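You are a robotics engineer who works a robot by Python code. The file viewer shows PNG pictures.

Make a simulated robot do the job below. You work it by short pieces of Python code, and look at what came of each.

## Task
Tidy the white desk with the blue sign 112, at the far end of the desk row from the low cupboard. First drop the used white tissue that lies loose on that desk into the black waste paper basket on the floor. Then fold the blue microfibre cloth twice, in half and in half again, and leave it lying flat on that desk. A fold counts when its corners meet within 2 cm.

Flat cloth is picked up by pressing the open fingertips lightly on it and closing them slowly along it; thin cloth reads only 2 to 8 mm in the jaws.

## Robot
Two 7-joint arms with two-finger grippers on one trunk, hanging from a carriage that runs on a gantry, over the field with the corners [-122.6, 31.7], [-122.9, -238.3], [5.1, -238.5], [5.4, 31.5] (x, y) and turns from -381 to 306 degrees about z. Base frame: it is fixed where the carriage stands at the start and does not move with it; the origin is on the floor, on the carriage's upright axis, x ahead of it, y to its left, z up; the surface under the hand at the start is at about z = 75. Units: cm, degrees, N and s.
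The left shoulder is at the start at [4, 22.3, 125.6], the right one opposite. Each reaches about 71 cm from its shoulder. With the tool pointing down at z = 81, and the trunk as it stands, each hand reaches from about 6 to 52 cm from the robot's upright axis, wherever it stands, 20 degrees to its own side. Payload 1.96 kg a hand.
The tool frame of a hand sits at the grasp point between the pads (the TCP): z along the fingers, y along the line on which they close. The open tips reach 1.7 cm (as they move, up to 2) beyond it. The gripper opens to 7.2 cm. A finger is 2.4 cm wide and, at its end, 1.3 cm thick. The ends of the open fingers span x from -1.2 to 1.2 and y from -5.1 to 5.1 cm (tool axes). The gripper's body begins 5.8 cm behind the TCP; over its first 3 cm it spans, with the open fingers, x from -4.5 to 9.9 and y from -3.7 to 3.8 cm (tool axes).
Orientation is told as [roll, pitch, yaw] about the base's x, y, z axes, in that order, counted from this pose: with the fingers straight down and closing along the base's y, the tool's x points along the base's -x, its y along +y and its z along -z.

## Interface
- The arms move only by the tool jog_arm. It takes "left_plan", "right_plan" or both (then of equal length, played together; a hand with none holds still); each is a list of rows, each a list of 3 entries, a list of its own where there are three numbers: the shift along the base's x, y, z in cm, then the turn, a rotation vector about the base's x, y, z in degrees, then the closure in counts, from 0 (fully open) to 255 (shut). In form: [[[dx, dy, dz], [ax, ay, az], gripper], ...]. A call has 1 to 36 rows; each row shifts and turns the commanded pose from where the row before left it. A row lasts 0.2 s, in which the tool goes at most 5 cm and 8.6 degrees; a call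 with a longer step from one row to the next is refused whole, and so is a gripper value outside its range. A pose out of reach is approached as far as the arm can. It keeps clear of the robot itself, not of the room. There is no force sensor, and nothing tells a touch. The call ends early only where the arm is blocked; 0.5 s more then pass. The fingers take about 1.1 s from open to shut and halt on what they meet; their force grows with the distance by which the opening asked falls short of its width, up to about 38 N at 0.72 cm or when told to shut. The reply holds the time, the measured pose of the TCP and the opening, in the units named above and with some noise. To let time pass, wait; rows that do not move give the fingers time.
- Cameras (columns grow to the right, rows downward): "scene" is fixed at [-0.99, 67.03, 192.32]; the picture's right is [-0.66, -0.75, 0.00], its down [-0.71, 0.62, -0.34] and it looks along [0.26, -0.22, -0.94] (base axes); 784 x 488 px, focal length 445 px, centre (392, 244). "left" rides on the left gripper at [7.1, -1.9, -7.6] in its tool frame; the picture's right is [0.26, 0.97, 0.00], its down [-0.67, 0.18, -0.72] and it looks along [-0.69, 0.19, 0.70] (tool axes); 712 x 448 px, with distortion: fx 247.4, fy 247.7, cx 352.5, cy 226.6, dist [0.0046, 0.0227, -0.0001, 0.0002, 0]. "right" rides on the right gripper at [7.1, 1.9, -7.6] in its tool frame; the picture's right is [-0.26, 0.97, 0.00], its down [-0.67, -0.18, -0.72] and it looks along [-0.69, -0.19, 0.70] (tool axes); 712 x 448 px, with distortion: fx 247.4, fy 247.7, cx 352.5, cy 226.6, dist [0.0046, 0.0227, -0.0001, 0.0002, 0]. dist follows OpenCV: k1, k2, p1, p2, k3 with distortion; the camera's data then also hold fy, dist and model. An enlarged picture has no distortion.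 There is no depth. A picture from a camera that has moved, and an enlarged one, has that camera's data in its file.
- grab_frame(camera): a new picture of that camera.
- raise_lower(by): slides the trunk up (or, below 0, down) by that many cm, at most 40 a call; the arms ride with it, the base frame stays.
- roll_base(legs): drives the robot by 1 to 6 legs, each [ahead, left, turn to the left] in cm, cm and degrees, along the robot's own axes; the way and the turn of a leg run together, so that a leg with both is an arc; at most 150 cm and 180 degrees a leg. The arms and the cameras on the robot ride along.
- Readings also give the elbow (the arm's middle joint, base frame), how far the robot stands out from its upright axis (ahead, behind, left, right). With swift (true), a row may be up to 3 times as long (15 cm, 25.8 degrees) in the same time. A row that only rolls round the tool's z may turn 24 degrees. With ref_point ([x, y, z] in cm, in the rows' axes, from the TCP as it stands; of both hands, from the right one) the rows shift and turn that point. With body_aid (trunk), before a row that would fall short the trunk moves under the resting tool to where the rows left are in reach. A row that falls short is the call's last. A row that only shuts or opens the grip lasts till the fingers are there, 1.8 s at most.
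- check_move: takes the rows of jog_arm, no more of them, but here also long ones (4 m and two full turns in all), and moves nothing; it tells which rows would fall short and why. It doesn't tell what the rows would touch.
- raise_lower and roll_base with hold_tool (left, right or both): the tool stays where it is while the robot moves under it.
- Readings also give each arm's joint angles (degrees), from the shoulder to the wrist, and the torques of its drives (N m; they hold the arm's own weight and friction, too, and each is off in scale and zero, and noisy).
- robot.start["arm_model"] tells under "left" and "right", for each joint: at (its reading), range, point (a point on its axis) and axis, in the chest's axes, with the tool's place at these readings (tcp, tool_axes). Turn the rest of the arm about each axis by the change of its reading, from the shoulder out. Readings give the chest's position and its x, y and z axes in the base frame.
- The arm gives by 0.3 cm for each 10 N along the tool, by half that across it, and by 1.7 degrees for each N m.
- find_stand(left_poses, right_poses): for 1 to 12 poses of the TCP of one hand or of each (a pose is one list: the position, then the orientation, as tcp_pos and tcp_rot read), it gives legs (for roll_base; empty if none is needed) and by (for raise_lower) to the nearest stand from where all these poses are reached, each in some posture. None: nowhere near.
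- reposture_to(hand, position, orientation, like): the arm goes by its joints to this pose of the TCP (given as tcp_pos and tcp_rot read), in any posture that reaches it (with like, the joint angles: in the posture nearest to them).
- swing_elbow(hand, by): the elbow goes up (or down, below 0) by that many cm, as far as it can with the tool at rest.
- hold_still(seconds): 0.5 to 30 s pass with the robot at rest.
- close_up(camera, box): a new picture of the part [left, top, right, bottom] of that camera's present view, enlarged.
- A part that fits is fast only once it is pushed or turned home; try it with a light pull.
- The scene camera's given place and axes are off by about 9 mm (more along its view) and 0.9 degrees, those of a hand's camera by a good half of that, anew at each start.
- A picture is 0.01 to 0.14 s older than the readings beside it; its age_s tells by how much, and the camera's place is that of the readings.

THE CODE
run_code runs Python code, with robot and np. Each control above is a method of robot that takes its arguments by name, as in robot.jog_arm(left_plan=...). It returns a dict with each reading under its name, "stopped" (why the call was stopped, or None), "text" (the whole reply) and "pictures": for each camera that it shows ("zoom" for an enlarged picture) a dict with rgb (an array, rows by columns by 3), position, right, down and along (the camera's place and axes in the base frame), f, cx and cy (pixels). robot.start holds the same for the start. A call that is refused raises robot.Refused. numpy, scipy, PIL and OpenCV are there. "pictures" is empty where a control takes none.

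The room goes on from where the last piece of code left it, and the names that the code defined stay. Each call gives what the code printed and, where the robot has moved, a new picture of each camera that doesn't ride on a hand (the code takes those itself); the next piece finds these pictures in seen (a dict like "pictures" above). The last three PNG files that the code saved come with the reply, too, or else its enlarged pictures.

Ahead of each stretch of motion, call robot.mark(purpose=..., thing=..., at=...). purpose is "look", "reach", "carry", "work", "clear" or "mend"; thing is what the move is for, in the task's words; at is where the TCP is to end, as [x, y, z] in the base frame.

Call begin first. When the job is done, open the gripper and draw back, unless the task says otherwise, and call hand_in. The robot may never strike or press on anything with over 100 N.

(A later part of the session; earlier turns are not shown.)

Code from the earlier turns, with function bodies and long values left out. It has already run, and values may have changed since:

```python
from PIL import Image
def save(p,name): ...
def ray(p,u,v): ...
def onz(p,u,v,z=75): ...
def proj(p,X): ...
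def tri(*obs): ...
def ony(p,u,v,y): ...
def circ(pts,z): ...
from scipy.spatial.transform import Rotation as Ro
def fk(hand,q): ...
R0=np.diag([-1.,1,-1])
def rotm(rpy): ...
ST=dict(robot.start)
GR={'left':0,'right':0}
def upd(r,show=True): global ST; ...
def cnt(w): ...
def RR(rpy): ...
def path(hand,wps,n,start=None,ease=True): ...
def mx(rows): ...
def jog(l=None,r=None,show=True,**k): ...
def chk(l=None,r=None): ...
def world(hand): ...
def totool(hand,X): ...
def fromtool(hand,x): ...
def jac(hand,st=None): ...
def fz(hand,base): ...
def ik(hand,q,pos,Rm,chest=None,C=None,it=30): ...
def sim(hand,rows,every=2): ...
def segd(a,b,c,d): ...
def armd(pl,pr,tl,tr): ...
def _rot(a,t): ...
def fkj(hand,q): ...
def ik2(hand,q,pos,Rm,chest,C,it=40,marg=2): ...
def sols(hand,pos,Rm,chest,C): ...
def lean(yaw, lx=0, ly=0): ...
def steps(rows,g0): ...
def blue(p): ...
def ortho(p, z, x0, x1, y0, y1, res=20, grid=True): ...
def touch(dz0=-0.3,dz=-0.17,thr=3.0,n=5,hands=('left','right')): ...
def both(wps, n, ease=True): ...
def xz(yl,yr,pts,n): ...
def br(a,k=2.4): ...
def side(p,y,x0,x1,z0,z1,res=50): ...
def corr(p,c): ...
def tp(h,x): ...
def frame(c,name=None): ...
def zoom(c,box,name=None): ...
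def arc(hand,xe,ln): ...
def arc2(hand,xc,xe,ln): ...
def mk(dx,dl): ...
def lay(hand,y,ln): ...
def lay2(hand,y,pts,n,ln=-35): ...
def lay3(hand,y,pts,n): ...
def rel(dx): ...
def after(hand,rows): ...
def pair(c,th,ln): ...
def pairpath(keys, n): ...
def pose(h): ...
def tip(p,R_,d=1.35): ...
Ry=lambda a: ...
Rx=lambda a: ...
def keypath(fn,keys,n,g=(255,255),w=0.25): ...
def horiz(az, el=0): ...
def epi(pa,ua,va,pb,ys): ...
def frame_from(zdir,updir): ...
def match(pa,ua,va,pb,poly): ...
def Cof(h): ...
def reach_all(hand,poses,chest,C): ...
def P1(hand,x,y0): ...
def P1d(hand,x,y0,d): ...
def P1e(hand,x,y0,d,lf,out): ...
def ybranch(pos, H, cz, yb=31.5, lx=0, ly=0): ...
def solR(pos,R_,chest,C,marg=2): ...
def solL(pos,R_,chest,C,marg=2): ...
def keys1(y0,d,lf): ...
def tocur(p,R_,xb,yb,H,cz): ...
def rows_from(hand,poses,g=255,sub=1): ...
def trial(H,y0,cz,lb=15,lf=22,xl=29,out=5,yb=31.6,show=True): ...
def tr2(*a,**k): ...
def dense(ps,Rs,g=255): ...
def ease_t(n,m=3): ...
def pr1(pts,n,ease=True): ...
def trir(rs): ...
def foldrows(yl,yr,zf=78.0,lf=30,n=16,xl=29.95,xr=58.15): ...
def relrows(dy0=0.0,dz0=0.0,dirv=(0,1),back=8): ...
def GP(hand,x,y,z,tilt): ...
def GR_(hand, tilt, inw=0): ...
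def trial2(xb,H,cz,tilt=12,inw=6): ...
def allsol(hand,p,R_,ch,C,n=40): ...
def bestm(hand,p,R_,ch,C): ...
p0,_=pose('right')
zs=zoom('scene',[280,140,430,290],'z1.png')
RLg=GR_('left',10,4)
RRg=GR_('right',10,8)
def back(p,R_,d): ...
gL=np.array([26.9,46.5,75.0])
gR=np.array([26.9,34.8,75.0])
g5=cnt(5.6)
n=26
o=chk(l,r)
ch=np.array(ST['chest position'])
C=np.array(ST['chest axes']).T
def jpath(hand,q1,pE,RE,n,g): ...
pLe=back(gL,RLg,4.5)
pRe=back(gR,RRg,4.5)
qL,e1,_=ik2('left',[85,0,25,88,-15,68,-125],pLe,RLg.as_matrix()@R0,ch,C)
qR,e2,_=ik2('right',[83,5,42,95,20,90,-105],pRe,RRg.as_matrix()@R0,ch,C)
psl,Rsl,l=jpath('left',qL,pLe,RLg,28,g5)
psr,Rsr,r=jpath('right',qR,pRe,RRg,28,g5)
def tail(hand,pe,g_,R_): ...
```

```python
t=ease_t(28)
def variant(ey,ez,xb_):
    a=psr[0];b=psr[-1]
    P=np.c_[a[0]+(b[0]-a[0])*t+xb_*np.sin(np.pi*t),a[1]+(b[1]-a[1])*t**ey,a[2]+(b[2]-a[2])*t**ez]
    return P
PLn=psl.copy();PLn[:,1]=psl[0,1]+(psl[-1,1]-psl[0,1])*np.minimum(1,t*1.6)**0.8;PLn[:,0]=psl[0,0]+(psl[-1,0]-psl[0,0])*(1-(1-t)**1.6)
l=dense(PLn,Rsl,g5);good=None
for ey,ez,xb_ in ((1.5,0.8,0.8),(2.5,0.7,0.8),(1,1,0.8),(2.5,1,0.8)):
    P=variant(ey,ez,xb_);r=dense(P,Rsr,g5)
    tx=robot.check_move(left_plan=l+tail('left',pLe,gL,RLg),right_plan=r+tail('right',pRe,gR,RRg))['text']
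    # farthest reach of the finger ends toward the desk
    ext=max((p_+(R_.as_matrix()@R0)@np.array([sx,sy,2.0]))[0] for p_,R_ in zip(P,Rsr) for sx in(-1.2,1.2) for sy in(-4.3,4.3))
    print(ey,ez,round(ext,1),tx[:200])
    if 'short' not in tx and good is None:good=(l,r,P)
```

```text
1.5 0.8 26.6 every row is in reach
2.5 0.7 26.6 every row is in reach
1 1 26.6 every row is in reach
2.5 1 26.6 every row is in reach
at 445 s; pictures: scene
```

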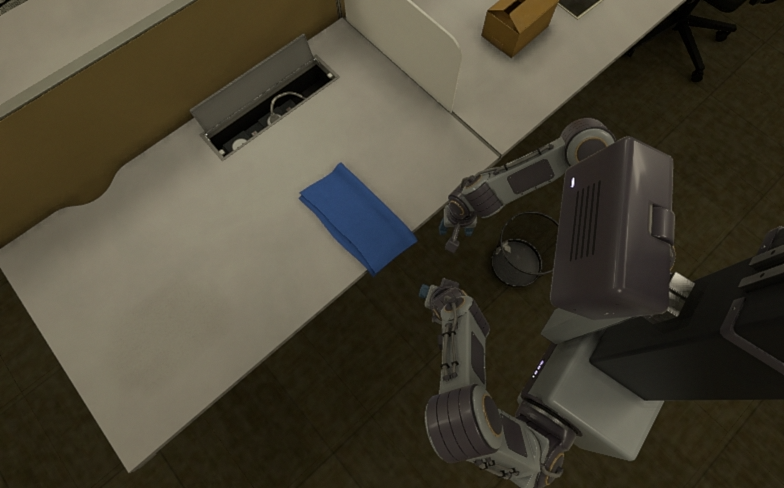

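```python
P=variant(2.5,1,0.3);r=dense(P,Rsr,g5)
edge=np.array([[26.2,y,75.5] for y in np.arange(33,49.5,1.0)])
def clr(Ps,Rs):
    return min(np.linalg.norm(edge-(p_+(R_.as_matrix()@R0)@np.array([sx,sy,2.0])),axis=1).min() for p_,R_ in zip(Ps,Rs) for sx in(-1.2,1.2) for sy in(-4.3,-2.8,2.8,4.3))
print(clr(P,Rsr),clr(PLn,Rsl))
o=chk(l,r)
robot.mark(purpose='reach',thing='blue microfibre cloth',at=pRe.tolist())
if 'short' not in o['text'] and clr(P,Rsr)>1.5: jog(l,r)
pL=frame('left','l.png');pR=frame('right','r.png')
Image.fromarray(br(pL['rgb'],1.8)).save('l.png');Image.fromarray(br(pR['rgb'],1.8)).save('r.png')
```

```text
2.884233694111568 2.9304073798972956
L step (np.float64(1.13), np.float64(3.42))
R step (np.float64(0.77), np.float64(7.79))
every row is in reach
t 451.1 stopped None base [-21.78, 31.33, 11.8] chest [-21.81, 31.5, 104.79]
left [22.54, 46.83, 75.8] [79.9, -0.8, -94.0] w 5.6 q [93.0, -6.6, 7.9, 96.5, -43.8, 79.3, -141.5] el [3.92, 55.93, 103.71] tq [8.13, -0.92, 1.36, -1.15, -0.98, 0.55, 0.03]
right [22.42, 34.4, 75.97] [-80.0, -1.5, 97.7] w 5.56 q [70.3, 6.1, 65.2, 91.4, 71.6, 100.2, -80.7] el [10.31, 15.22, 94.88] tq [9.63, -1.63, 5.64, 1.58, 0.17, 1.09, 0.08]
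at 451 s; pictures: scene, l.png, r.png
```

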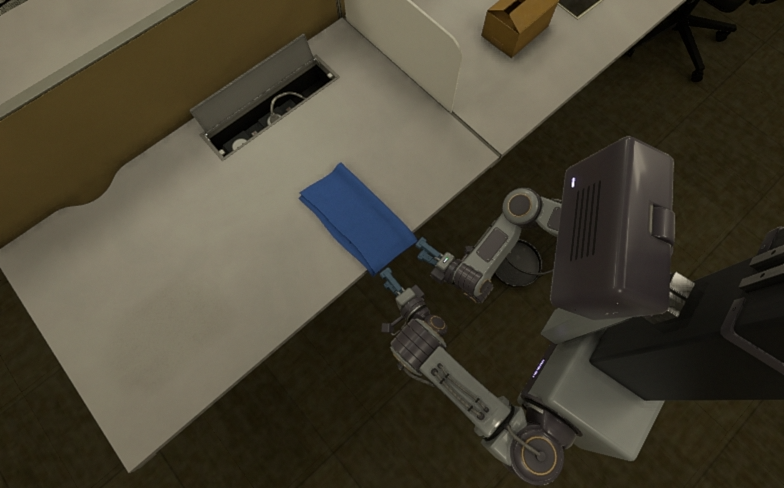

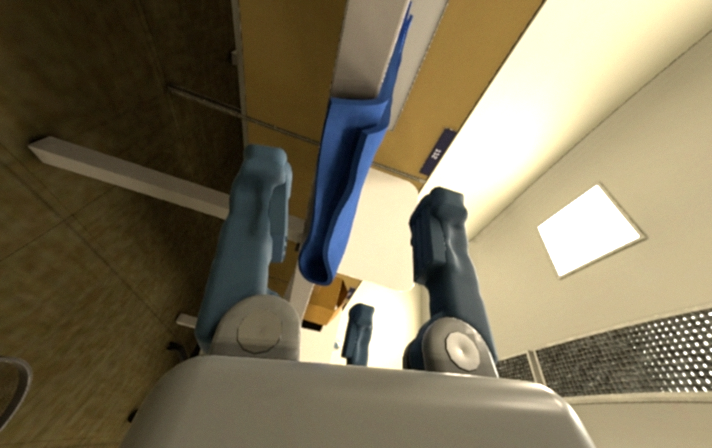

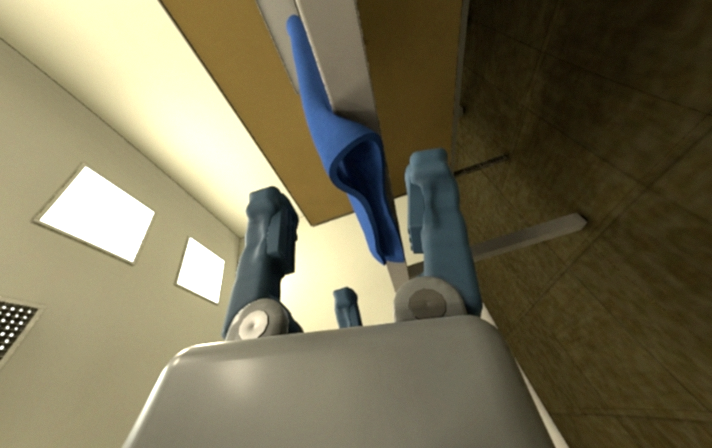

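```python
a=zoom('left',[270,60,430,300],'z1.png');Image.fromarray(br(a['rgb'],2.2)).save('z1.png')
b=zoom('right',[280,80,440,290],'z2.png');Image.fromarray(br(b['rgb'],2.2)).save('z2.png')
c=zoom('scene',[350,225,440,290],'z3.png');Image.fromarray(br(c['rgb'],2.0)).save('z3.png')
```

```text
at 451 s; pictures: z1.png, z2.png, z3.png
```

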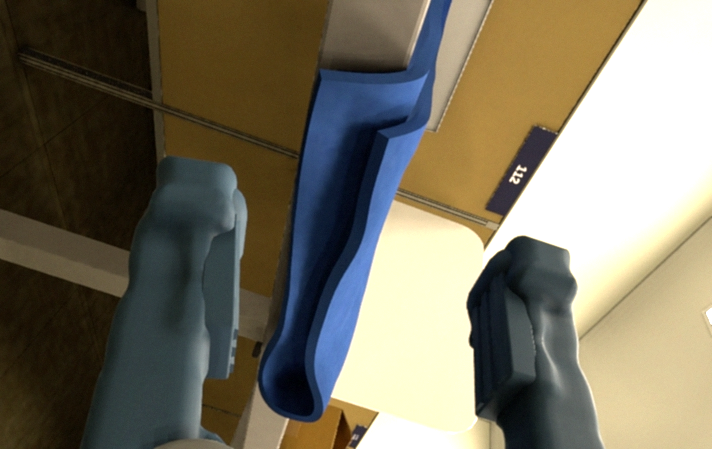

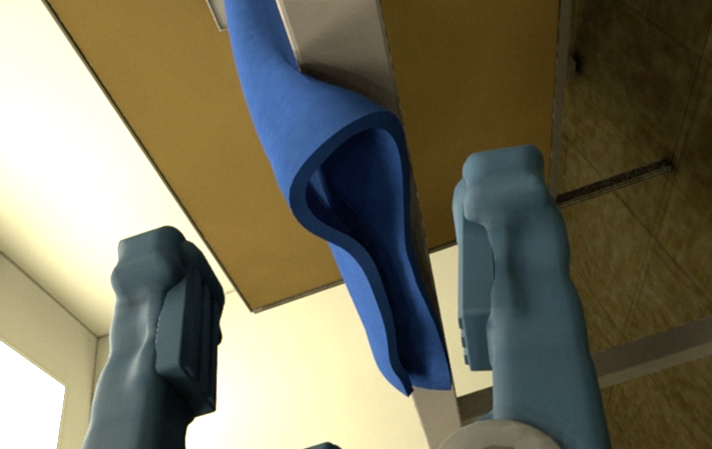

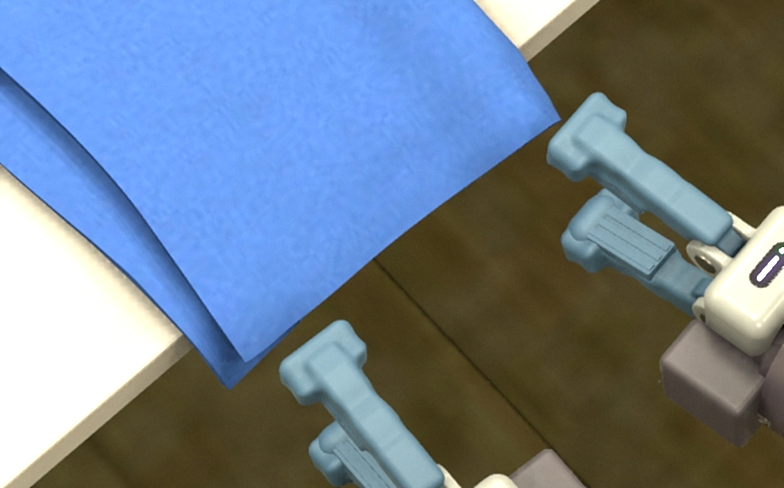

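```python
print('low corner',tri((a,320,74),(b,450,388),(c,229,388)),tri((a,320,74),(c,229,388)))
print('top corner',tri((a,383,134),(b,410,393),(c,245,362)),tri((a,383,134),(c,245,362)))
print('crease ext',tri((a,290,417),(b,350,125),(c,559,121)))
print('desk edge scene',onz(c,182,336),onz(c,520,48),onz(c,0,478),onz(c,578,0))
for y in (49.3,):print('desk top edge L',ony(a,405,68,y),'bottom',ony(a,320,68,y))
print('desk top edge R',ony(b,298,68,32.8))
# crease loop on planes x=const from the right camera
def onx(p,u,v,x):
    o,d=ray(p,u,v);return o+d*(x-o[0])/d[0]
for uv in ((295,205),(320,155),(385,117),(403,150),(412,260),(345,245),(385,310)):print(uv,onx(b,*uv,26.9))
```

```text
low corner (array([27.31, 48.85, 73.05]), [0.08, 0.15, 0.14]) (array([27.2 , 48.9 , 73.02]), [0.06, 0.06])
top corner (array([27.23, 48.03, 74.92]), [0.04, 0.15, 0.16]) (array([27.09, 48.1 , 74.91]), [0.04, 0.04])
crease ext (array([26.34, 33.3 , 74.6 ]), [0.33, 0.31, 0.04])
desk edge scene [29.3  49.12 75.  ] [29.27 32.54 75.  ] [29.68 57.34 75.  ] [29.23 29.63 75.  ]
desk top edge L [28.49 49.3  74.91] bottom [26.76 49.3  73.07]
desk top edge R [28.82 32.8  75.  ]
(295, 205) [26.9  35.33 76.27]
(320, 155) [26.9  34.13 75.18]
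(385, 117) [26.9  33.75 73.38]
(403, 150) [26.9  34.85 73.12]
(412, 260) [26.9  38.96 73.54]
(345, 245) [26.9  37.36 75.38]
(385, 310) [26.9  40.96 74.86]
at 451 s; pictures: none, as the robot has not moved
```

```python
gL=np.array([26.9,46.4,75.35]);gR=np.array([26.8,35.1,75.35])
robot.mark(purpose='reach',thing='blue microfibre cloth',at=gL.tolist())
l=path('left',[([24.3,46.6,75.4],RLg,None),(gL,RLg,None)],7);r=path('right',[([24.3,34.7,75.4],RRg,None),(gR,RRg,None)],7)
o=chk(l,r)
if 'short' not in o['text']: jog(l,r)
a=zoom('left',[230,100,490,330],'z1.png');Image.fromarray(br(a['rgb'],2.2)).save('z1.png')
b=zoom('right',[230,100,490,330],'z2.png');Image.fromarray(br(b['rgb'],2.2)).save('z2.png')
c=zoom('scene',[350,225,440,290],'z3.png');Image.fromarray(br(c['rgb'],2.0)).save('z3.png')
```

```text
L step (np.float64(0.89), np.float64(0.08))
R step (np.float64(0.9), np.float64(0.11))
every row is in reach
t 452.9 stopped None base [-21.78, 31.33, 11.8] chest [-21.8, 31.52, 104.78]
left [26.88, 46.37, 75.36] [79.9, -0.8, -93.9] w 5.6 q [88.6, 0.5, 19.2, 85.5, -34.8, 68.0, -144.3] el [2.98, 58.56, 101.5] tq [8.56, -0.59, 2.21, -1.98, -1.11, 0.38, 0.1]
right [26.81, 34.98, 75.35] [-80.4, -1.2, 97.9] w 5.56 q [81.2, -3.7, 46.9, 82.0, 60.3, 83.6, -75.2] el [10.57, 19.03, 98.88] tq [10.78, -0.85, 4.46, -0.2, 0.25, 1.02, -0.07]
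at 453 s; pictures: scene, z1.png, z2.png, z3.png
```

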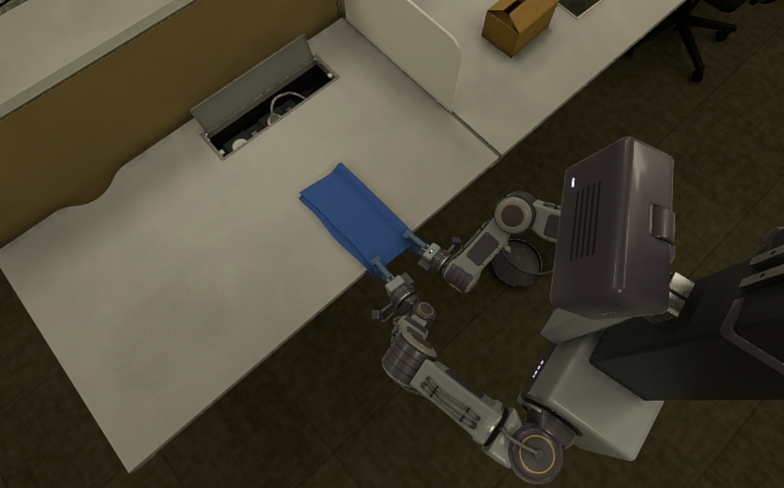

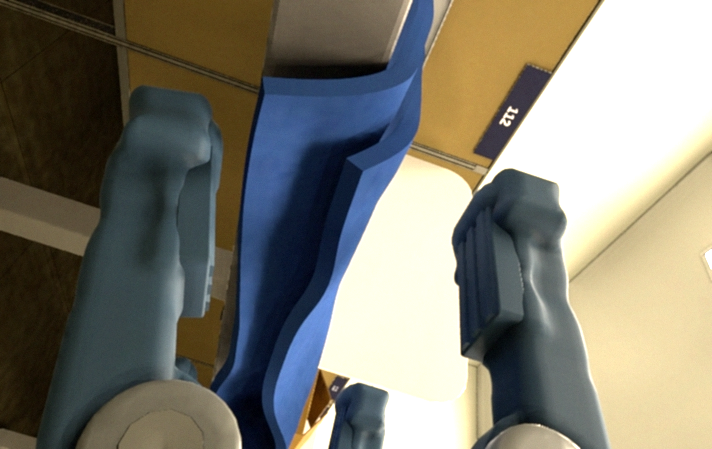

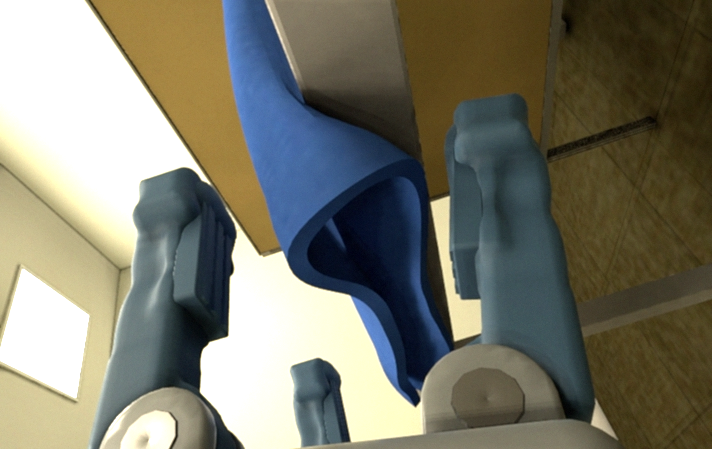

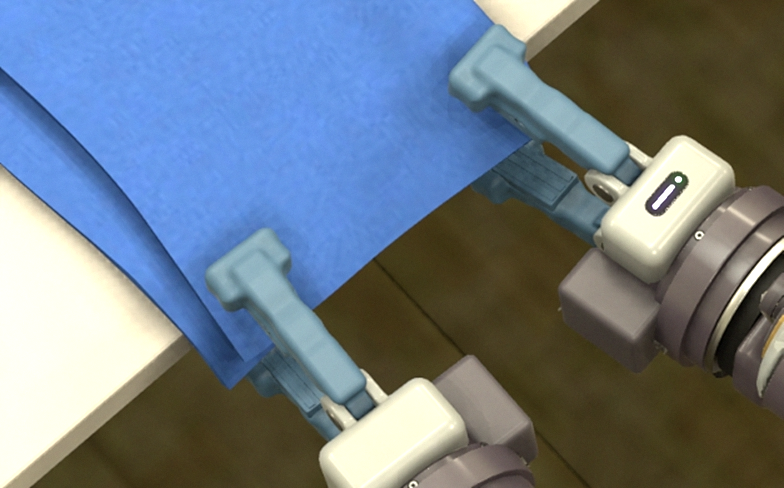

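```python
def closerows(dx):
    seq=[(dx,0,5.6),(0,0,5.6),(-0.05,0.05,4.9),(-0.08,0.1,4.1),(-0.08,0.1,3.3),(-0.07,0.1,2.5),(-0.06,0.1,1.7),(-0.05,0.1,1.0),(0,0.05,0),(0,0,0)]
    return [[[a_,0,z_],[0,0,0],cnt(w)] for a_,z_,w in seq]
l=closerows(0.62);r=closerows(0.5)
o=chk(l,r)
if 'short' not in o['text']: jog(l,r)
a=zoom('left',[250,110,470,310],'z1.png');Image.fromarray(br(a['rgb'],2.2)).save('z1.png')
b=zoom('right',[250,110,470,310],'z2.png');Image.fromarray(br(b['rgb'],2.2)).save('z2.png')
c=zoom('scene',[350,225,440,290],'z3.png');Image.fromarray(br(c['rgb'],2.0)).save('z3.png')
```

```text
L step (np.float64(0.62), np.float64(0.0))
R step (np.float64(0.5), np.float64(0.0))
every row is in reach
t 456.3 stopped None base [-21.78, 31.33, 11.8] chest [-21.81, 31.51, 104.78]
left [27.1, 46.37, 76.02] [80.2, -0.3, -94.1] w 0.46 q [89.6, 0.6, 19.5, 86.2, -34.0, 68.1, -144.1] el [3.05, 58.92, 101.89] tq [8.97, -1.03, 2.24, -1.76, -1.23, 0.51, 0.04]
right [26.89, 35.05, 75.8] [-80.2, -1.2, 98.0] w 0.41 q [81.9, -3.0, 48.0, 83.1, 61.3, 83.5, -75.2] el [10.63, 19.01, 99.28] tq [10.52, -0.5, 4.4, 0.03, 0.32, 1.16, -0.06]
at 456 s; pictures: scene, z1.png, z2.png, z3.png
```

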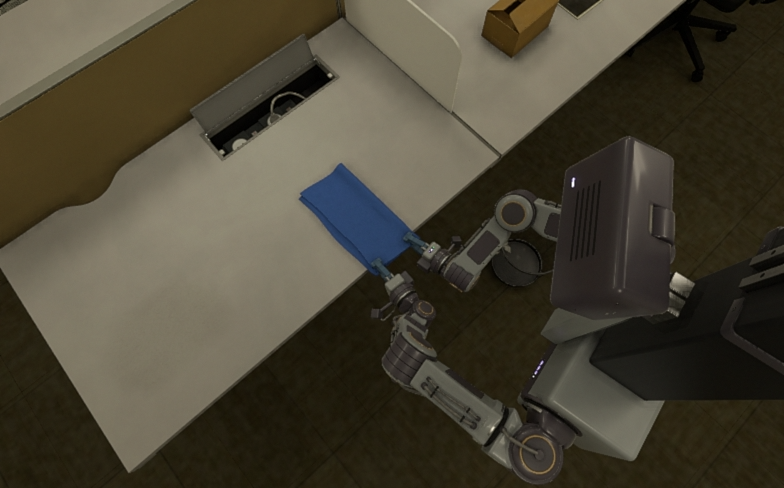

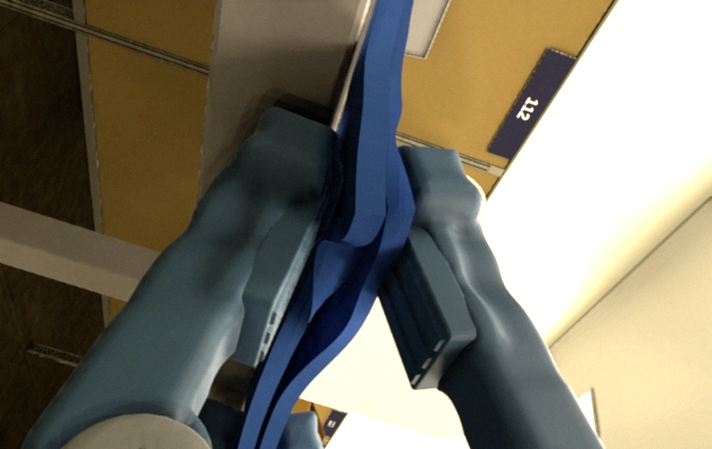

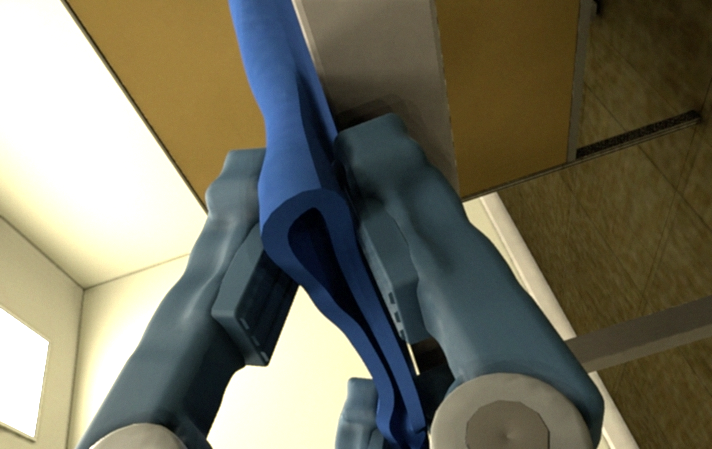

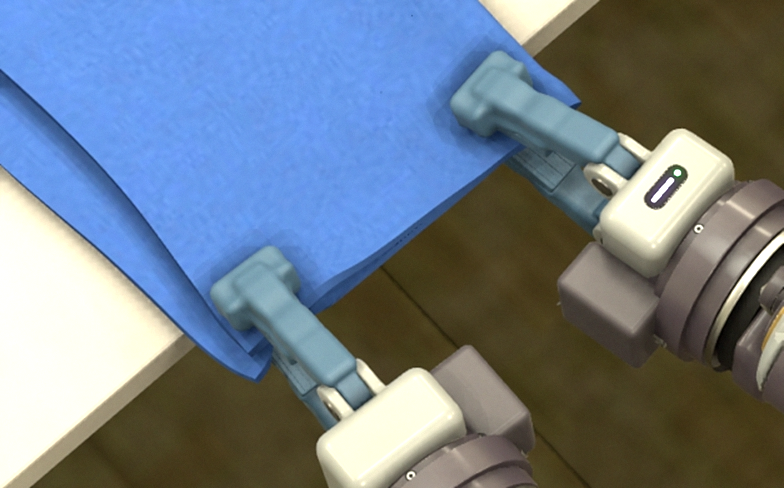

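```python
N0,e0=tri((a,374,232),(c,258,379));N1,e1=tri((a,398,238),(c,249,354));NC,e2=tri((b,303,198),(c,579,103))
for nm,X,e,h in (('N0',N0,e0,'left'),('N1',N1,e1,'left'),('NC',NC,e2,'right')):print(nm,X,e,totool(h,X))
print('pinch',fromtool('left',[0,0,1.35]),fromtool('right',[0,0,1.35]))
def pp(x,z,tilt,yl,yr):
    # x,z: pinch line
    out=[]
    for h,y,inw in (('left',yl,4),('right',yr,8)):
        R_=GR_(h,tilt,inw);out.append((np.array([x,y,z])-1.35*(R_.as_matrix()@R0)[:,2],R_))
    return out
def pinchpath(keys,n,yl,yr):
    # keys: (x,z,tilt,dy)
    rows=[]
    for j,h in enumerate(('left','right')):
        rows.append(path(h,[(pp(x,z,t_,yl+dy,yr+dy)[j][0],pp(x,z,t_,yl+dy,yr+dy)[j][1],255) for x,z,t_,dy in keys],n))
    return rows
YL=fromtool('left',[0,0,1.35])[1];YR=fromtool('right',[0,0,1.35])[1];print(YL,YR)
l,r=pinchpath([(28.4,78.3,28,0),(29.3,83,55,0),(31,88.5,82,0)],18,YL,YR);o=chk(l,r)
```

```text
N0 [25.93 48.24 76.09] [0.13, 0.13] [ 1.78 -0.14 -1.3 ]
N1 [26.61 47.83 76.57] [0.29, 0.29] [ 1.42  0.45 -0.68]
NC [25.97 32.74 75.93] [0.06, 0.06] [ 2.16  0.03 -1.24]
pinch [28.43 46.27 75.79] [28.21 35.24 75.57]
46.27368684693241 35.239907444770765
L step (np.float64(1.13), np.float64(4.81))
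R step (np.float64(1.12), np.float64(4.81))
every row is in reach
at 456 s; pictures: scene
```

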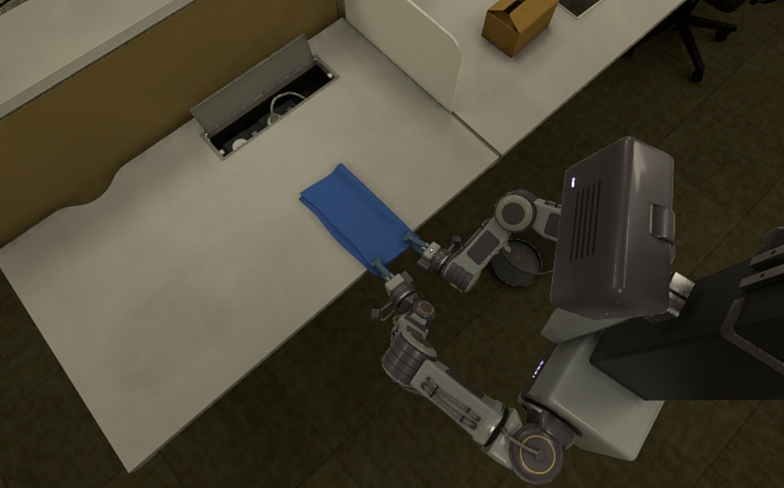

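```python
def pp(x,z,tilt,yl,yr):
    out=[]
    for h,y,inw,dx in (('left',yl,4,0.1),('right',yr,8,-0.1)):
        R_=GR_(h,tilt,inw);up=-(Ro.from_euler('y',tilt,degrees=True).apply([1,0,0]))
        out.append((np.array([x,y,z])-up*dx-1.35*(R_.as_matrix()@R0)[:,2],R_))
    return out
# is the held pose in reach once the base has come forward?
for H in (7,11):
    print(H,[round(bestm(h,pp(28,90.2,86,YL,YR)[j][0],pp(28,90.2,86,YL,YR)[j][1],[5.1,31.5,104.8],Cof(H))[0]) for j,h in enumerate(('left','right'))])
l,r=pinchpath([(27.9,78.3,27,0),(27.5,83.5,54,0),(28,90.0,80,0)],20,YL,YR);o=chk(l,r)
robot.mark(purpose='work',thing='blue microfibre cloth',at=[27.8,46.4,91.3])
if 'short' not in o['text']: jog(l,r)
pL=frame('left','l.png');pR=frame('right','r.png')
Image.fromarray(br(pL['rgb'],1.8)).save('l.png');Image.fromarray(br(pR['rgb'],1.8)).save('r.png')
zs=zoom('scene',[290,150,430,290],'z1.png');Image.fromarray(ortho(zs,75.5,25,55,27,53,res=24)).save('z1.png')
```

```text
7 [0, 16]
11 [4, 13]
L step (np.float64(1.13), np.float64(4.13))
R step (np.float64(1.13), np.float64(4.13))
every row is in reach
t 460.9 stopped None base [-21.78, 31.33, 11.8] chest [-21.87, 31.43, 105.05]
left [27.75, 46.33, 91.2] [10.0, -3.6, -90.4] w 0.34 q [111.7, -7.7, 59.9, 41.4, 72.6, -35.6, -139.3] el [2.5, 53.22, 113.1] tq [10.28, 1.41, 1.87, -3.74, -0.35, 0.01, 0.12]
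right [27.83, 35.0, 91.48] [-10.0, -8.0, 91.5] w 0.41 q [115.6, 6.7, 66.6, 67.2, 69.7, -24.3, -106.0] el [10.31, 15.01, 115.19] tq [11.87, 0.66, 5.25, -1.66, -0.15, 0.0, 0.02]
at 463 s; pictures: scene, l.png, r.png, z1.png
```

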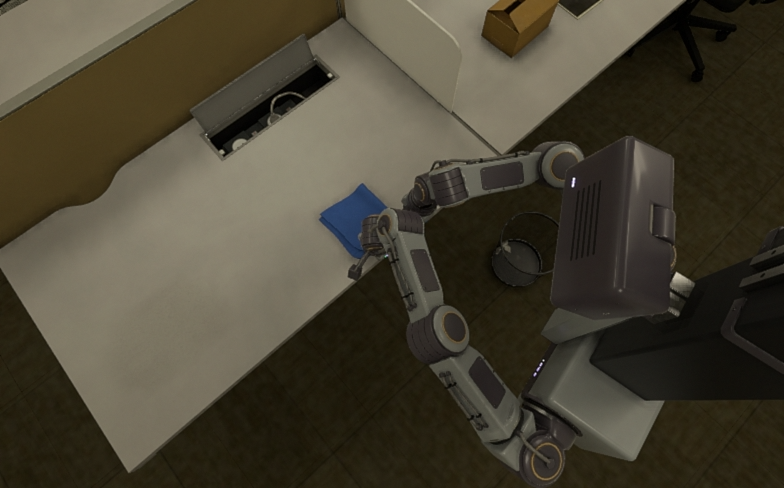

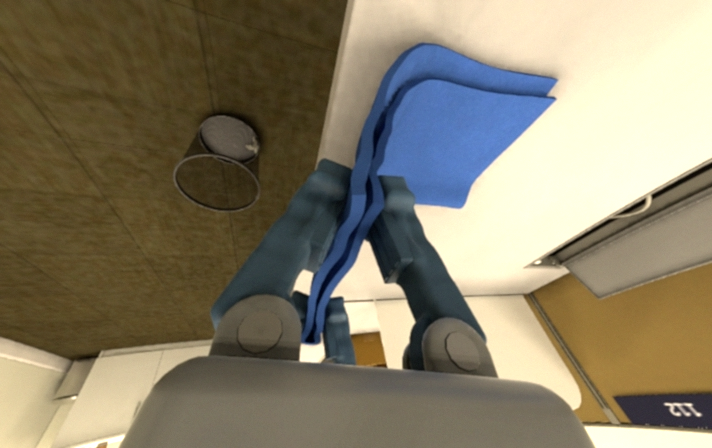

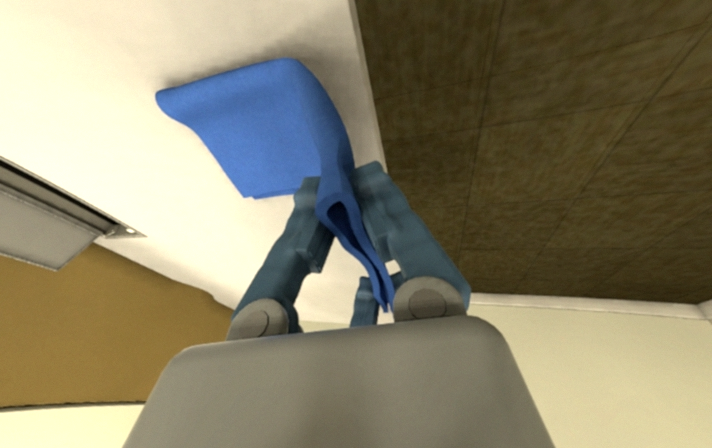

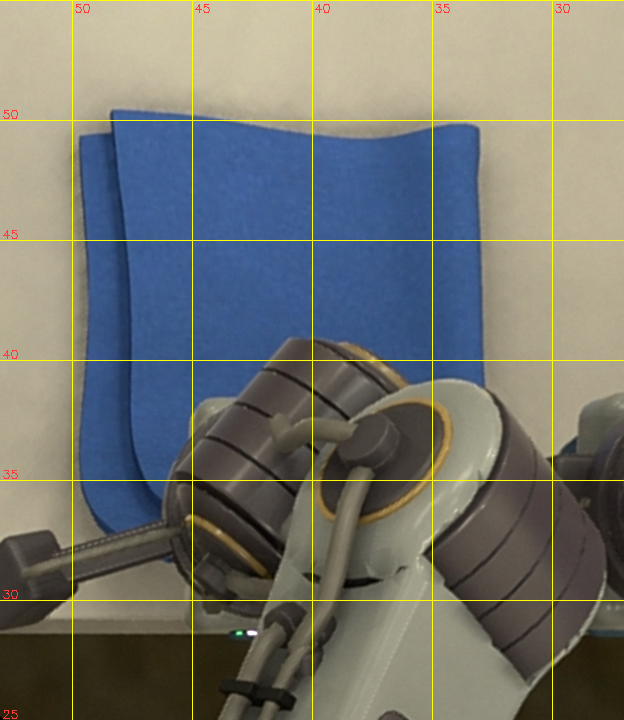

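```python
print([round(bestm(h,pp(32.3,90,80,YL,YR)[j][0],pp(32.3,90,80,YL,YR)[j][1],[5.1,31.5,104.8],Cof(9))[0]) for j,h in enumerate(('left','right'))])
robot.mark(purpose='work',thing='blue microfibre cloth',at=[32,46.4,91.2])
upd(robot.roll_base(legs=[[4.25,-0.8,0]]),False)
b_=ST['robot x, y, heading'];dH=9-b_[2];v=Ro.from_euler('z',-(b_[2]+dH/2),degrees=True).apply([5.0-b_[0],31.45-b_[1],0])
o=robot.roll_base(legs=[[v[0],v[1],dH]],hold_tool='both');upd(o);print(o['text'][:300])
pL=frame('left','l.png');pR=frame('right','r.png')
Image.fromarray(br(pL['rgb'],1.8)).save('l.png');Image.fromarray(br(pR['rgb'],1.8)).save('r.png')
zs=zoom('scene',[290,150,430,290],'z1.png');Image.fromarray(ortho(zs,75.5,25,55,27,53,res=24)).save('z1.png')
```

```text
[8, 17]
t 469.5 stopped None base [5.28, 31.0, 8.8] chest [5.14, 31.14, 104.93]
left [32.26, 46.3, 91.19] [10.1, -3.6, -91.1] w 0.34 q [116.8, 32.8, 89.6, 135.5, 80.5, -15.4, -83.9] el [24.8, 68.72, 115.18] tq [6.22, -1.33, 4.24, -2.63, -0.07, 0.08, 0.07]
right [32.24, 34.59, 91.55] [-9.7, -8.1, 91.3] w 0.41 q [120.1, 9.2, 89.1, 124.5, 74.6, -13.9, -53.3] el [35.24, 11.8, 117.85] tq [7.79, 1.28, 6.62, -1.06, 0.12, 0.16, 0.07]
time_s: 469.5
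left_tcp_pos: [32.26, 46.3, 91.19]
left_tcp_rot: [10.1, -3.6, -91.1]
left_gripper_width: 0.34
left_joint angles: [116.8, 32.8, 89.6, 135.5, 80.5, -15.4, -83.9]
left_joint torques: [6.22, -1.33, 4.24, -2.63, -0.07, 0.08, 0.07]
left_elbow: [24.8, 68.72, 115.18]
right_tcp_pos: [32.24, 34.
at 470 s; pictures: scene, l.png, r.png, z1.png
```

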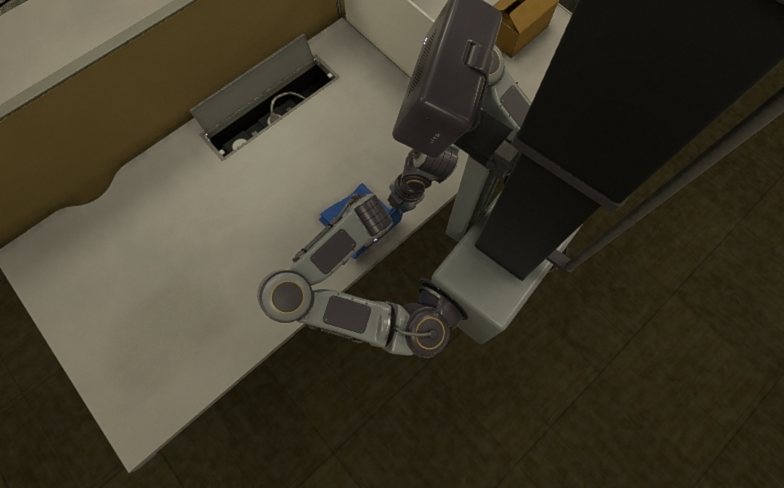

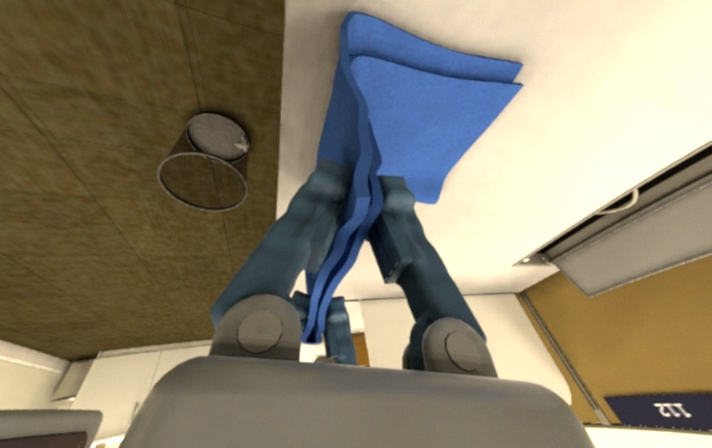

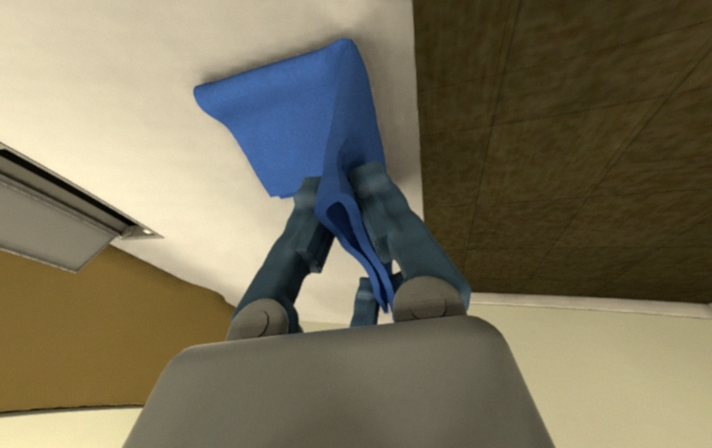

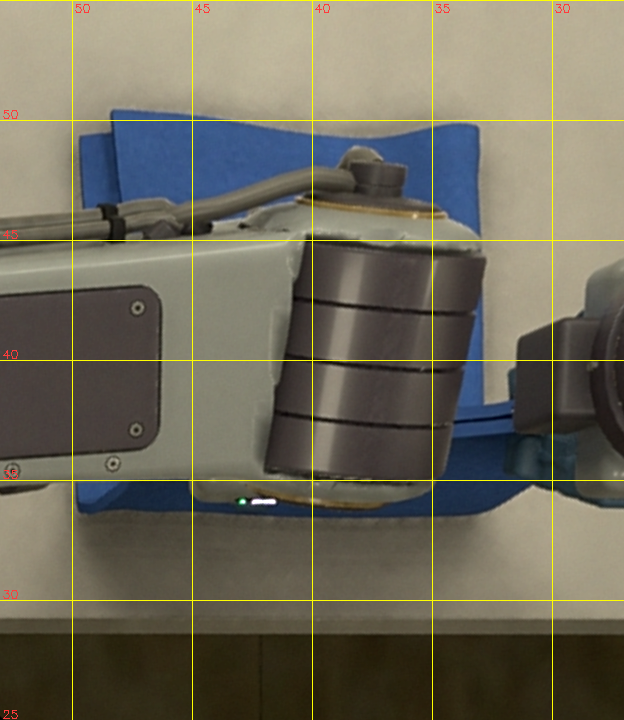

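```python
a=zoom('left',[470,40,560,110],'z1.png');Image.fromarray(br(a['rgb'],2.0)).save('z1.png')
a2=zoom('left',[300,140,430,270],'z2.png');Image.fromarray(br(a2['rgb'],2.6)).save('z2.png')
c=zoom('scene',[305,175,385,240],'z3.png');Image.fromarray(br(c['rgb'],2.0)).save('z3.png')
```

```text
at 470 s; pictures: z1.png, z2.png, z3.png
```

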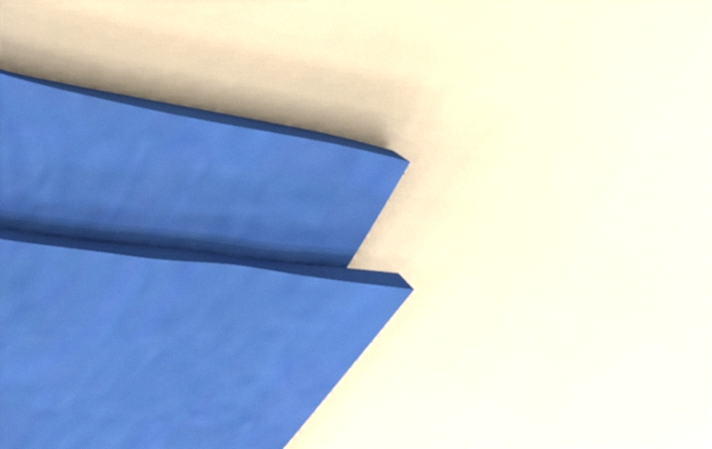

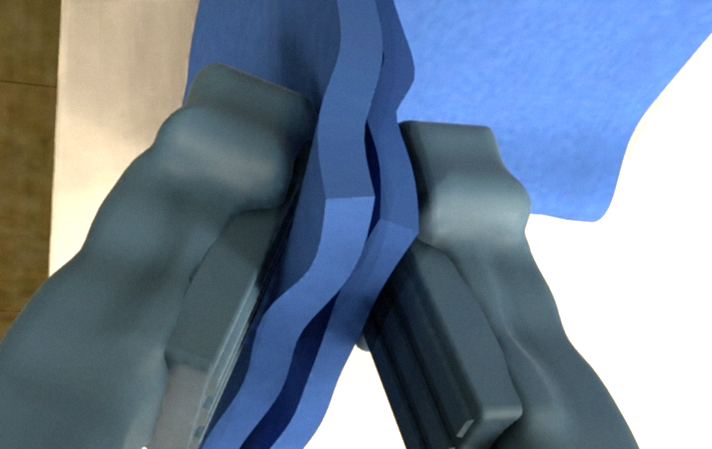

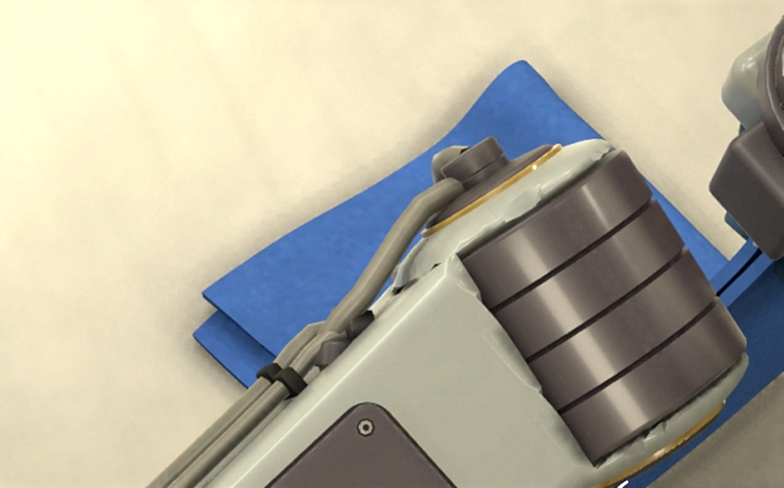

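```python
print('F0',tri((a,409,161),(c,193,332)),onz(a,409,161,75.3),onz(c,193,332,75.3))
print('F1',tri((a,413,289),(c,202,292)),onz(a,413,289,75.65),onz(c,202,292,75.65))
print('FC',tri((pR,195,91),(c,522,61)),onz(pR,195,91,76),onz(c,522,61,76))
for nm,uv in (('N0',(349,197)),('N1',(400,226))):
    o,d=ray(a2,*uv);o_=totool('left',o);d_=totool('left',o+d)-o_
    print(nm,[np.round(o_+(x-o_[0])/d_[0]*d_,2) for x in (1.2,1.5,1.8,2.1)])
print('pinch',fromtool('left',[0,0,1.35]),fromtool('right',[0,0,1.35]))
l,r=pinchpath([(39,83.3,92,0.4),(46.6,77.6,98,0.7)],16,YL,YR-0.1);o=chk(l,r)
```

```text
F0 (array([49.78, 49.46, 74.55]), [0.02, 0.02]) [49.11 49.58 75.3 ] [49.46 49.59 75.3 ]
F1 (array([50.42, 48.28, 75.45]), [0.06, 0.06]) [50.23 48.27 75.65] [50.34 48.38 75.65]
FC (array([49.2 , 33.5 , 76.31]), [0.15, 0.15]) [49.32 33.66 76.  ] [49.46 33.31 76.  ]
N0 [array([ 1.2 , -0.1 , -0.08]), array([ 1.5 , -0.2 , -0.46]), array([ 1.8 , -0.3 , -0.85]), array([ 2.1 , -0.4 , -1.23])]
N1 [array([ 1.2 ,  0.44, -0.37]), array([ 1.5 ,  0.31, -0.73]), array([ 1.8 ,  0.18, -1.1 ]), array([ 2.1 ,  0.05, -1.47])]
pinch [32.5  46.21 89.86] [32.46 34.78 90.23]
L step (np.float64(1.48), np.float64(1.87))
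R step (np.float64(1.49), np.float64(1.78))
every row is in reach
at 470 s; pictures: scene
```

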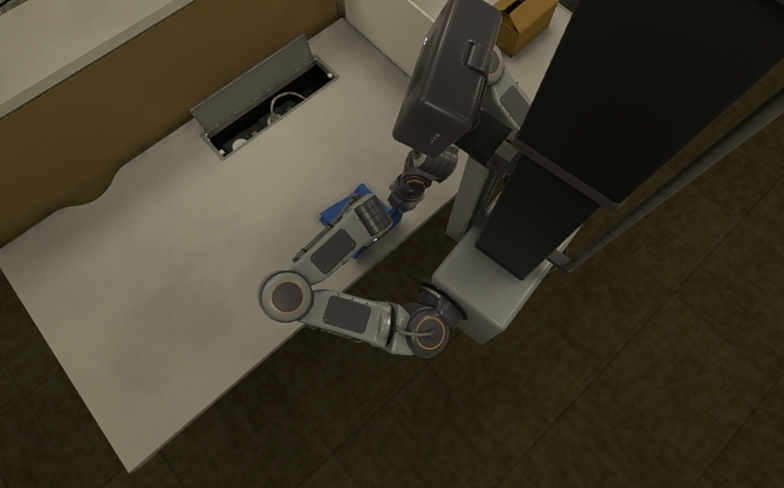

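```python
def pinchpose(h,p,tilt):
    R_=GR_(h,tilt,4 if h=='left' else 8);return np.array(p,float)-1.35*(R_.as_matrix()@R0)[:,2],R_
def ppath(h,keys,n,g=255): return path(h,[pinchpose(h,p,t_)+(g,) for p,t_ in keys],n)
l=ppath('left',[([39.3,46.6,83.3],92),([46.6,47.0,77.8],100)],17)
r=ppath('right',[([39.0,35.3,83.6],92),([46.1,35.75,78.1],100)],17)
o=chk(l,r)
robot.mark(purpose='work',thing='blue microfibre cloth',at=[46.8,47.1,79.1])
if 'short' not in o['text']: jog(l,r)
pL=frame('left','l.png');pR=frame('right','r.png')
Image.fromarray(br(pL['rgb'],1.8)).save('l.png');Image.fromarray(br(pR['rgb'],1.8)).save('r.png')
zs=zoom('scene',[290,150,430,290],'z1.png');Image.fromarray(ortho(zs,75.5,25,55,27,53,res=24)).save('z1.png')
```

```text
L step (np.float64(1.36), np.float64(1.7))
R step (np.float64(1.34), np.float64(1.63))
every row is in reach
t 473.5 stopped None base [5.28, 31.0, 8.8] chest [5.12, 31.14, 104.94]
left [46.78, 47.08, 79.32] [-9.9, -4.0, -89.1] w 0.34 q [104.3, 3.5, 52.5, 65.0, 64.5, -38.3, -125.8] el [31.51, 56.9, 109.56] tq [9.67, 0.21, 2.62, -3.0, 0.04, -0.21, 0.07]
right [46.2, 35.6, 79.27] [9.8, -7.7, 88.7] w 0.41 q [103.0, 0.6, 60.0, 70.5, 58.5, -32.7, -96.4] el [37.46, 16.07, 109.13] tq [11.54, 0.68, 5.66, -0.77, 0.0, -0.23, 0.05]
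at 474 s; pictures: scene, l.png, r.png, z1.png
```

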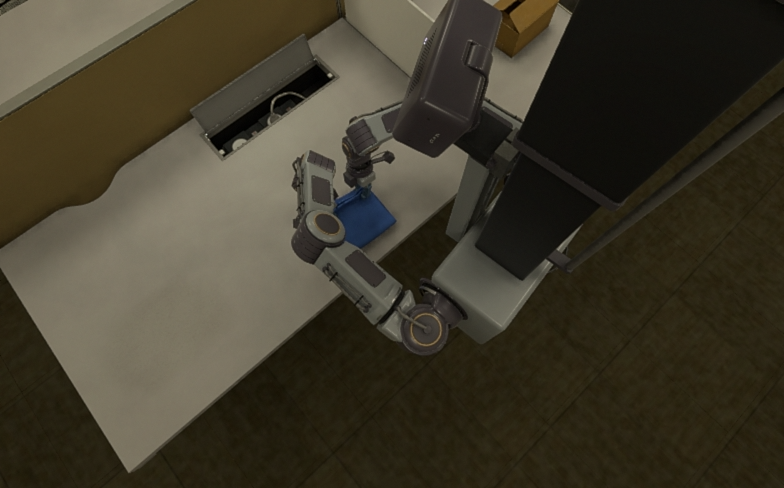

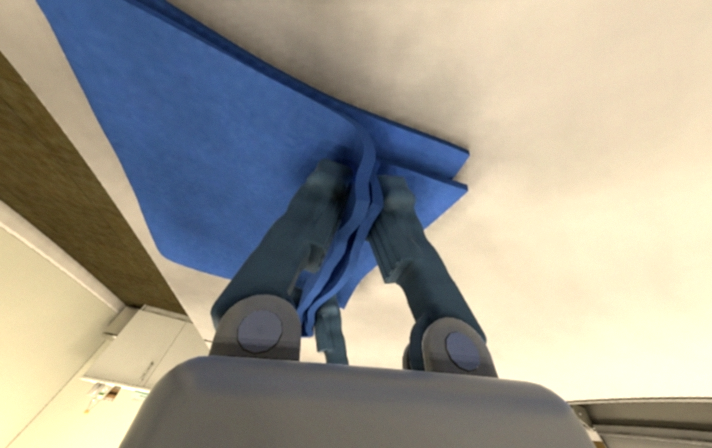

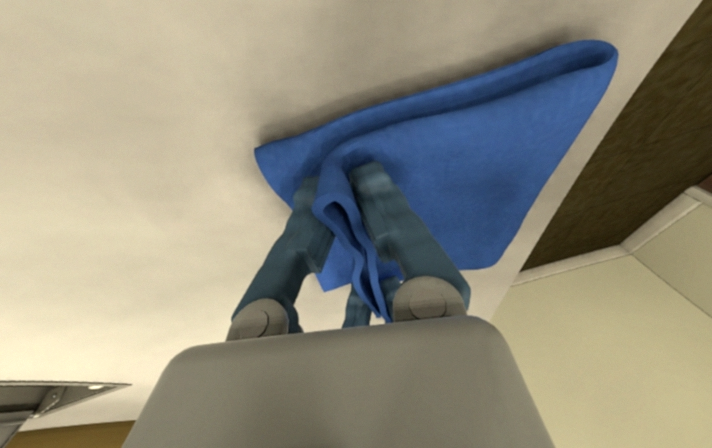

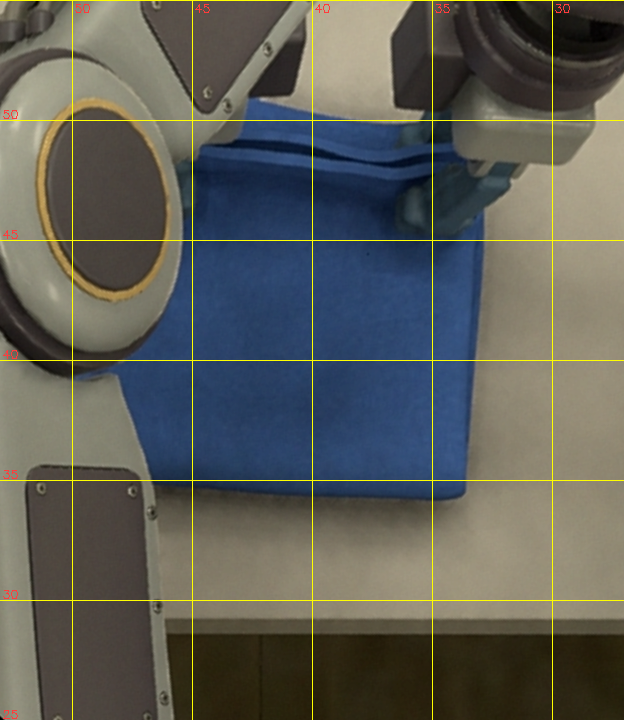

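```python
a=zoom('left',[300,90,500,250],'z1.png');Image.fromarray(br(a['rgb'],2.4)).save('z1.png')
b=zoom('right',[235,100,435,260],'z2.png');Image.fromarray(br(b['rgb'],2.2)).save('z2.png')
print('F0',onz(pL,469,153,75.3),'F1',onz(pL,468,188,75.65),tri((pL,468,188),(pR,325,291)),'FC',onz(pR,254,150,75.9))
print('pinch',fromtool('left',[0,0,1.35]),fromtool('right',[0,0,1.35]))
Image.fromarray(np.hstack([ortho(pL,75.6,32,54,41,53,res=28),ortho(pR,75.6,32,54,30,42,res=28)])).save('z3.png')
```

```text
F0 [50.87 49.42 75.3 ] F1 [51.73 47.99 75.65] (array([51.56, 48.14, 75.86]), [0.05, 0.05]) FC [49.37 33.08 75.9 ]
pinch [46.55 46.98 77.99] [45.97 35.78 77.95]
at 474 s; pictures: z1.png, z2.png, z3.png
```

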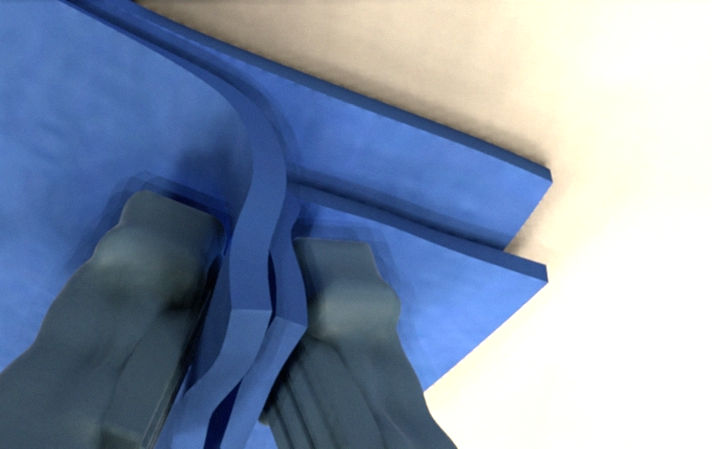

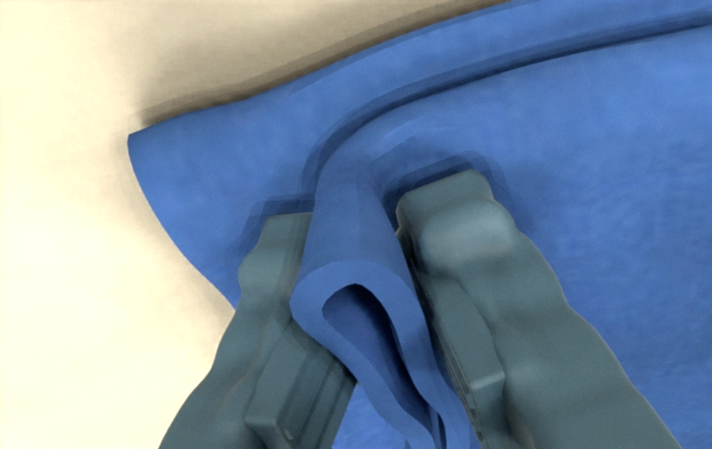

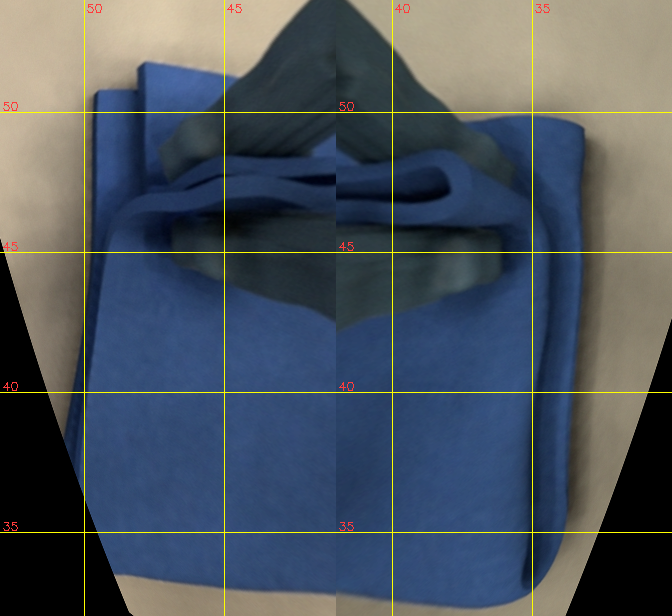

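```python
robot.mark(purpose='mend',thing='blue microfibre cloth',at=[44.6,47.0,82.8])
l=ppath('left',[([42.3,47.0,81.9],95),([39.2,47.1,85.6],90),([39.9,47.1,86.2],90),([41.2,47.1,85.0],91),([44.6,47.0,81.5],96)],20)
r=ppath('right',[([41.8,35.8,81.9],95),([38.6,35.9,85.6],90),([39.0,35.9,86.1],90),([40.1,35.9,85.0],91),([43.5,35.8,81.5],96)],20)
o=chk(l,r)
if 'short' not in o['text']: jog(l,r)
pL=frame('left','l.png');pR=frame('right','r.png')
Image.fromarray(br(pL['rgb'],1.8)).save('l.png');Image.fromarray(br(pR['rgb'],1.8)).save('r.png')
zs=zoom('scene',[290,150,430,290],'z1.png')
Image.fromarray(np.hstack([ortho(pL,75.6,31,54,41,53,res=26),ortho(pR,75.6,31,54,30,42,res=26),ortho(zs,75.6,31,54,30,53,res=26)])).save('z1.png')
print('pinch',fromtool('left',[0,0,1.35]),fromtool('right',[0,0,1.35]))
```

```text
L step (np.float64(1.26), np.float64(1.11))
R step (np.float64(1.22), np.float64(1.07))
every row is in reach
t 478.5 stopped None base [5.28, 31.0, 8.8] chest [5.11, 31.24, 104.81]
left [44.59, 47.07, 82.58] [-5.8, -3.9, -89.8] w 0.34 q [111.4, 11.5, 57.6, 82.6, 64.0, -31.3, -117.6] el [29.85, 60.4, 112.9] tq [9.16, 0.32, 3.55, -2.4, -0.08, -0.08, 0.17]
right [43.8, 35.62, 83.03] [6.2, -8.1, 89.0] w 0.41 q [107.8, 6.0, 67.6, 84.6, 62.7, -25.8, -89.4] el [37.48, 12.78, 111.59] tq [10.97, 0.71, 6.69, -0.72, -0.16, -0.16, 0.0]
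pinch [44.45 46.98 81.24] [43.66 35.81 81.7 ]
at 479 s; pictures: scene, l.png, r.png, z1.png
```

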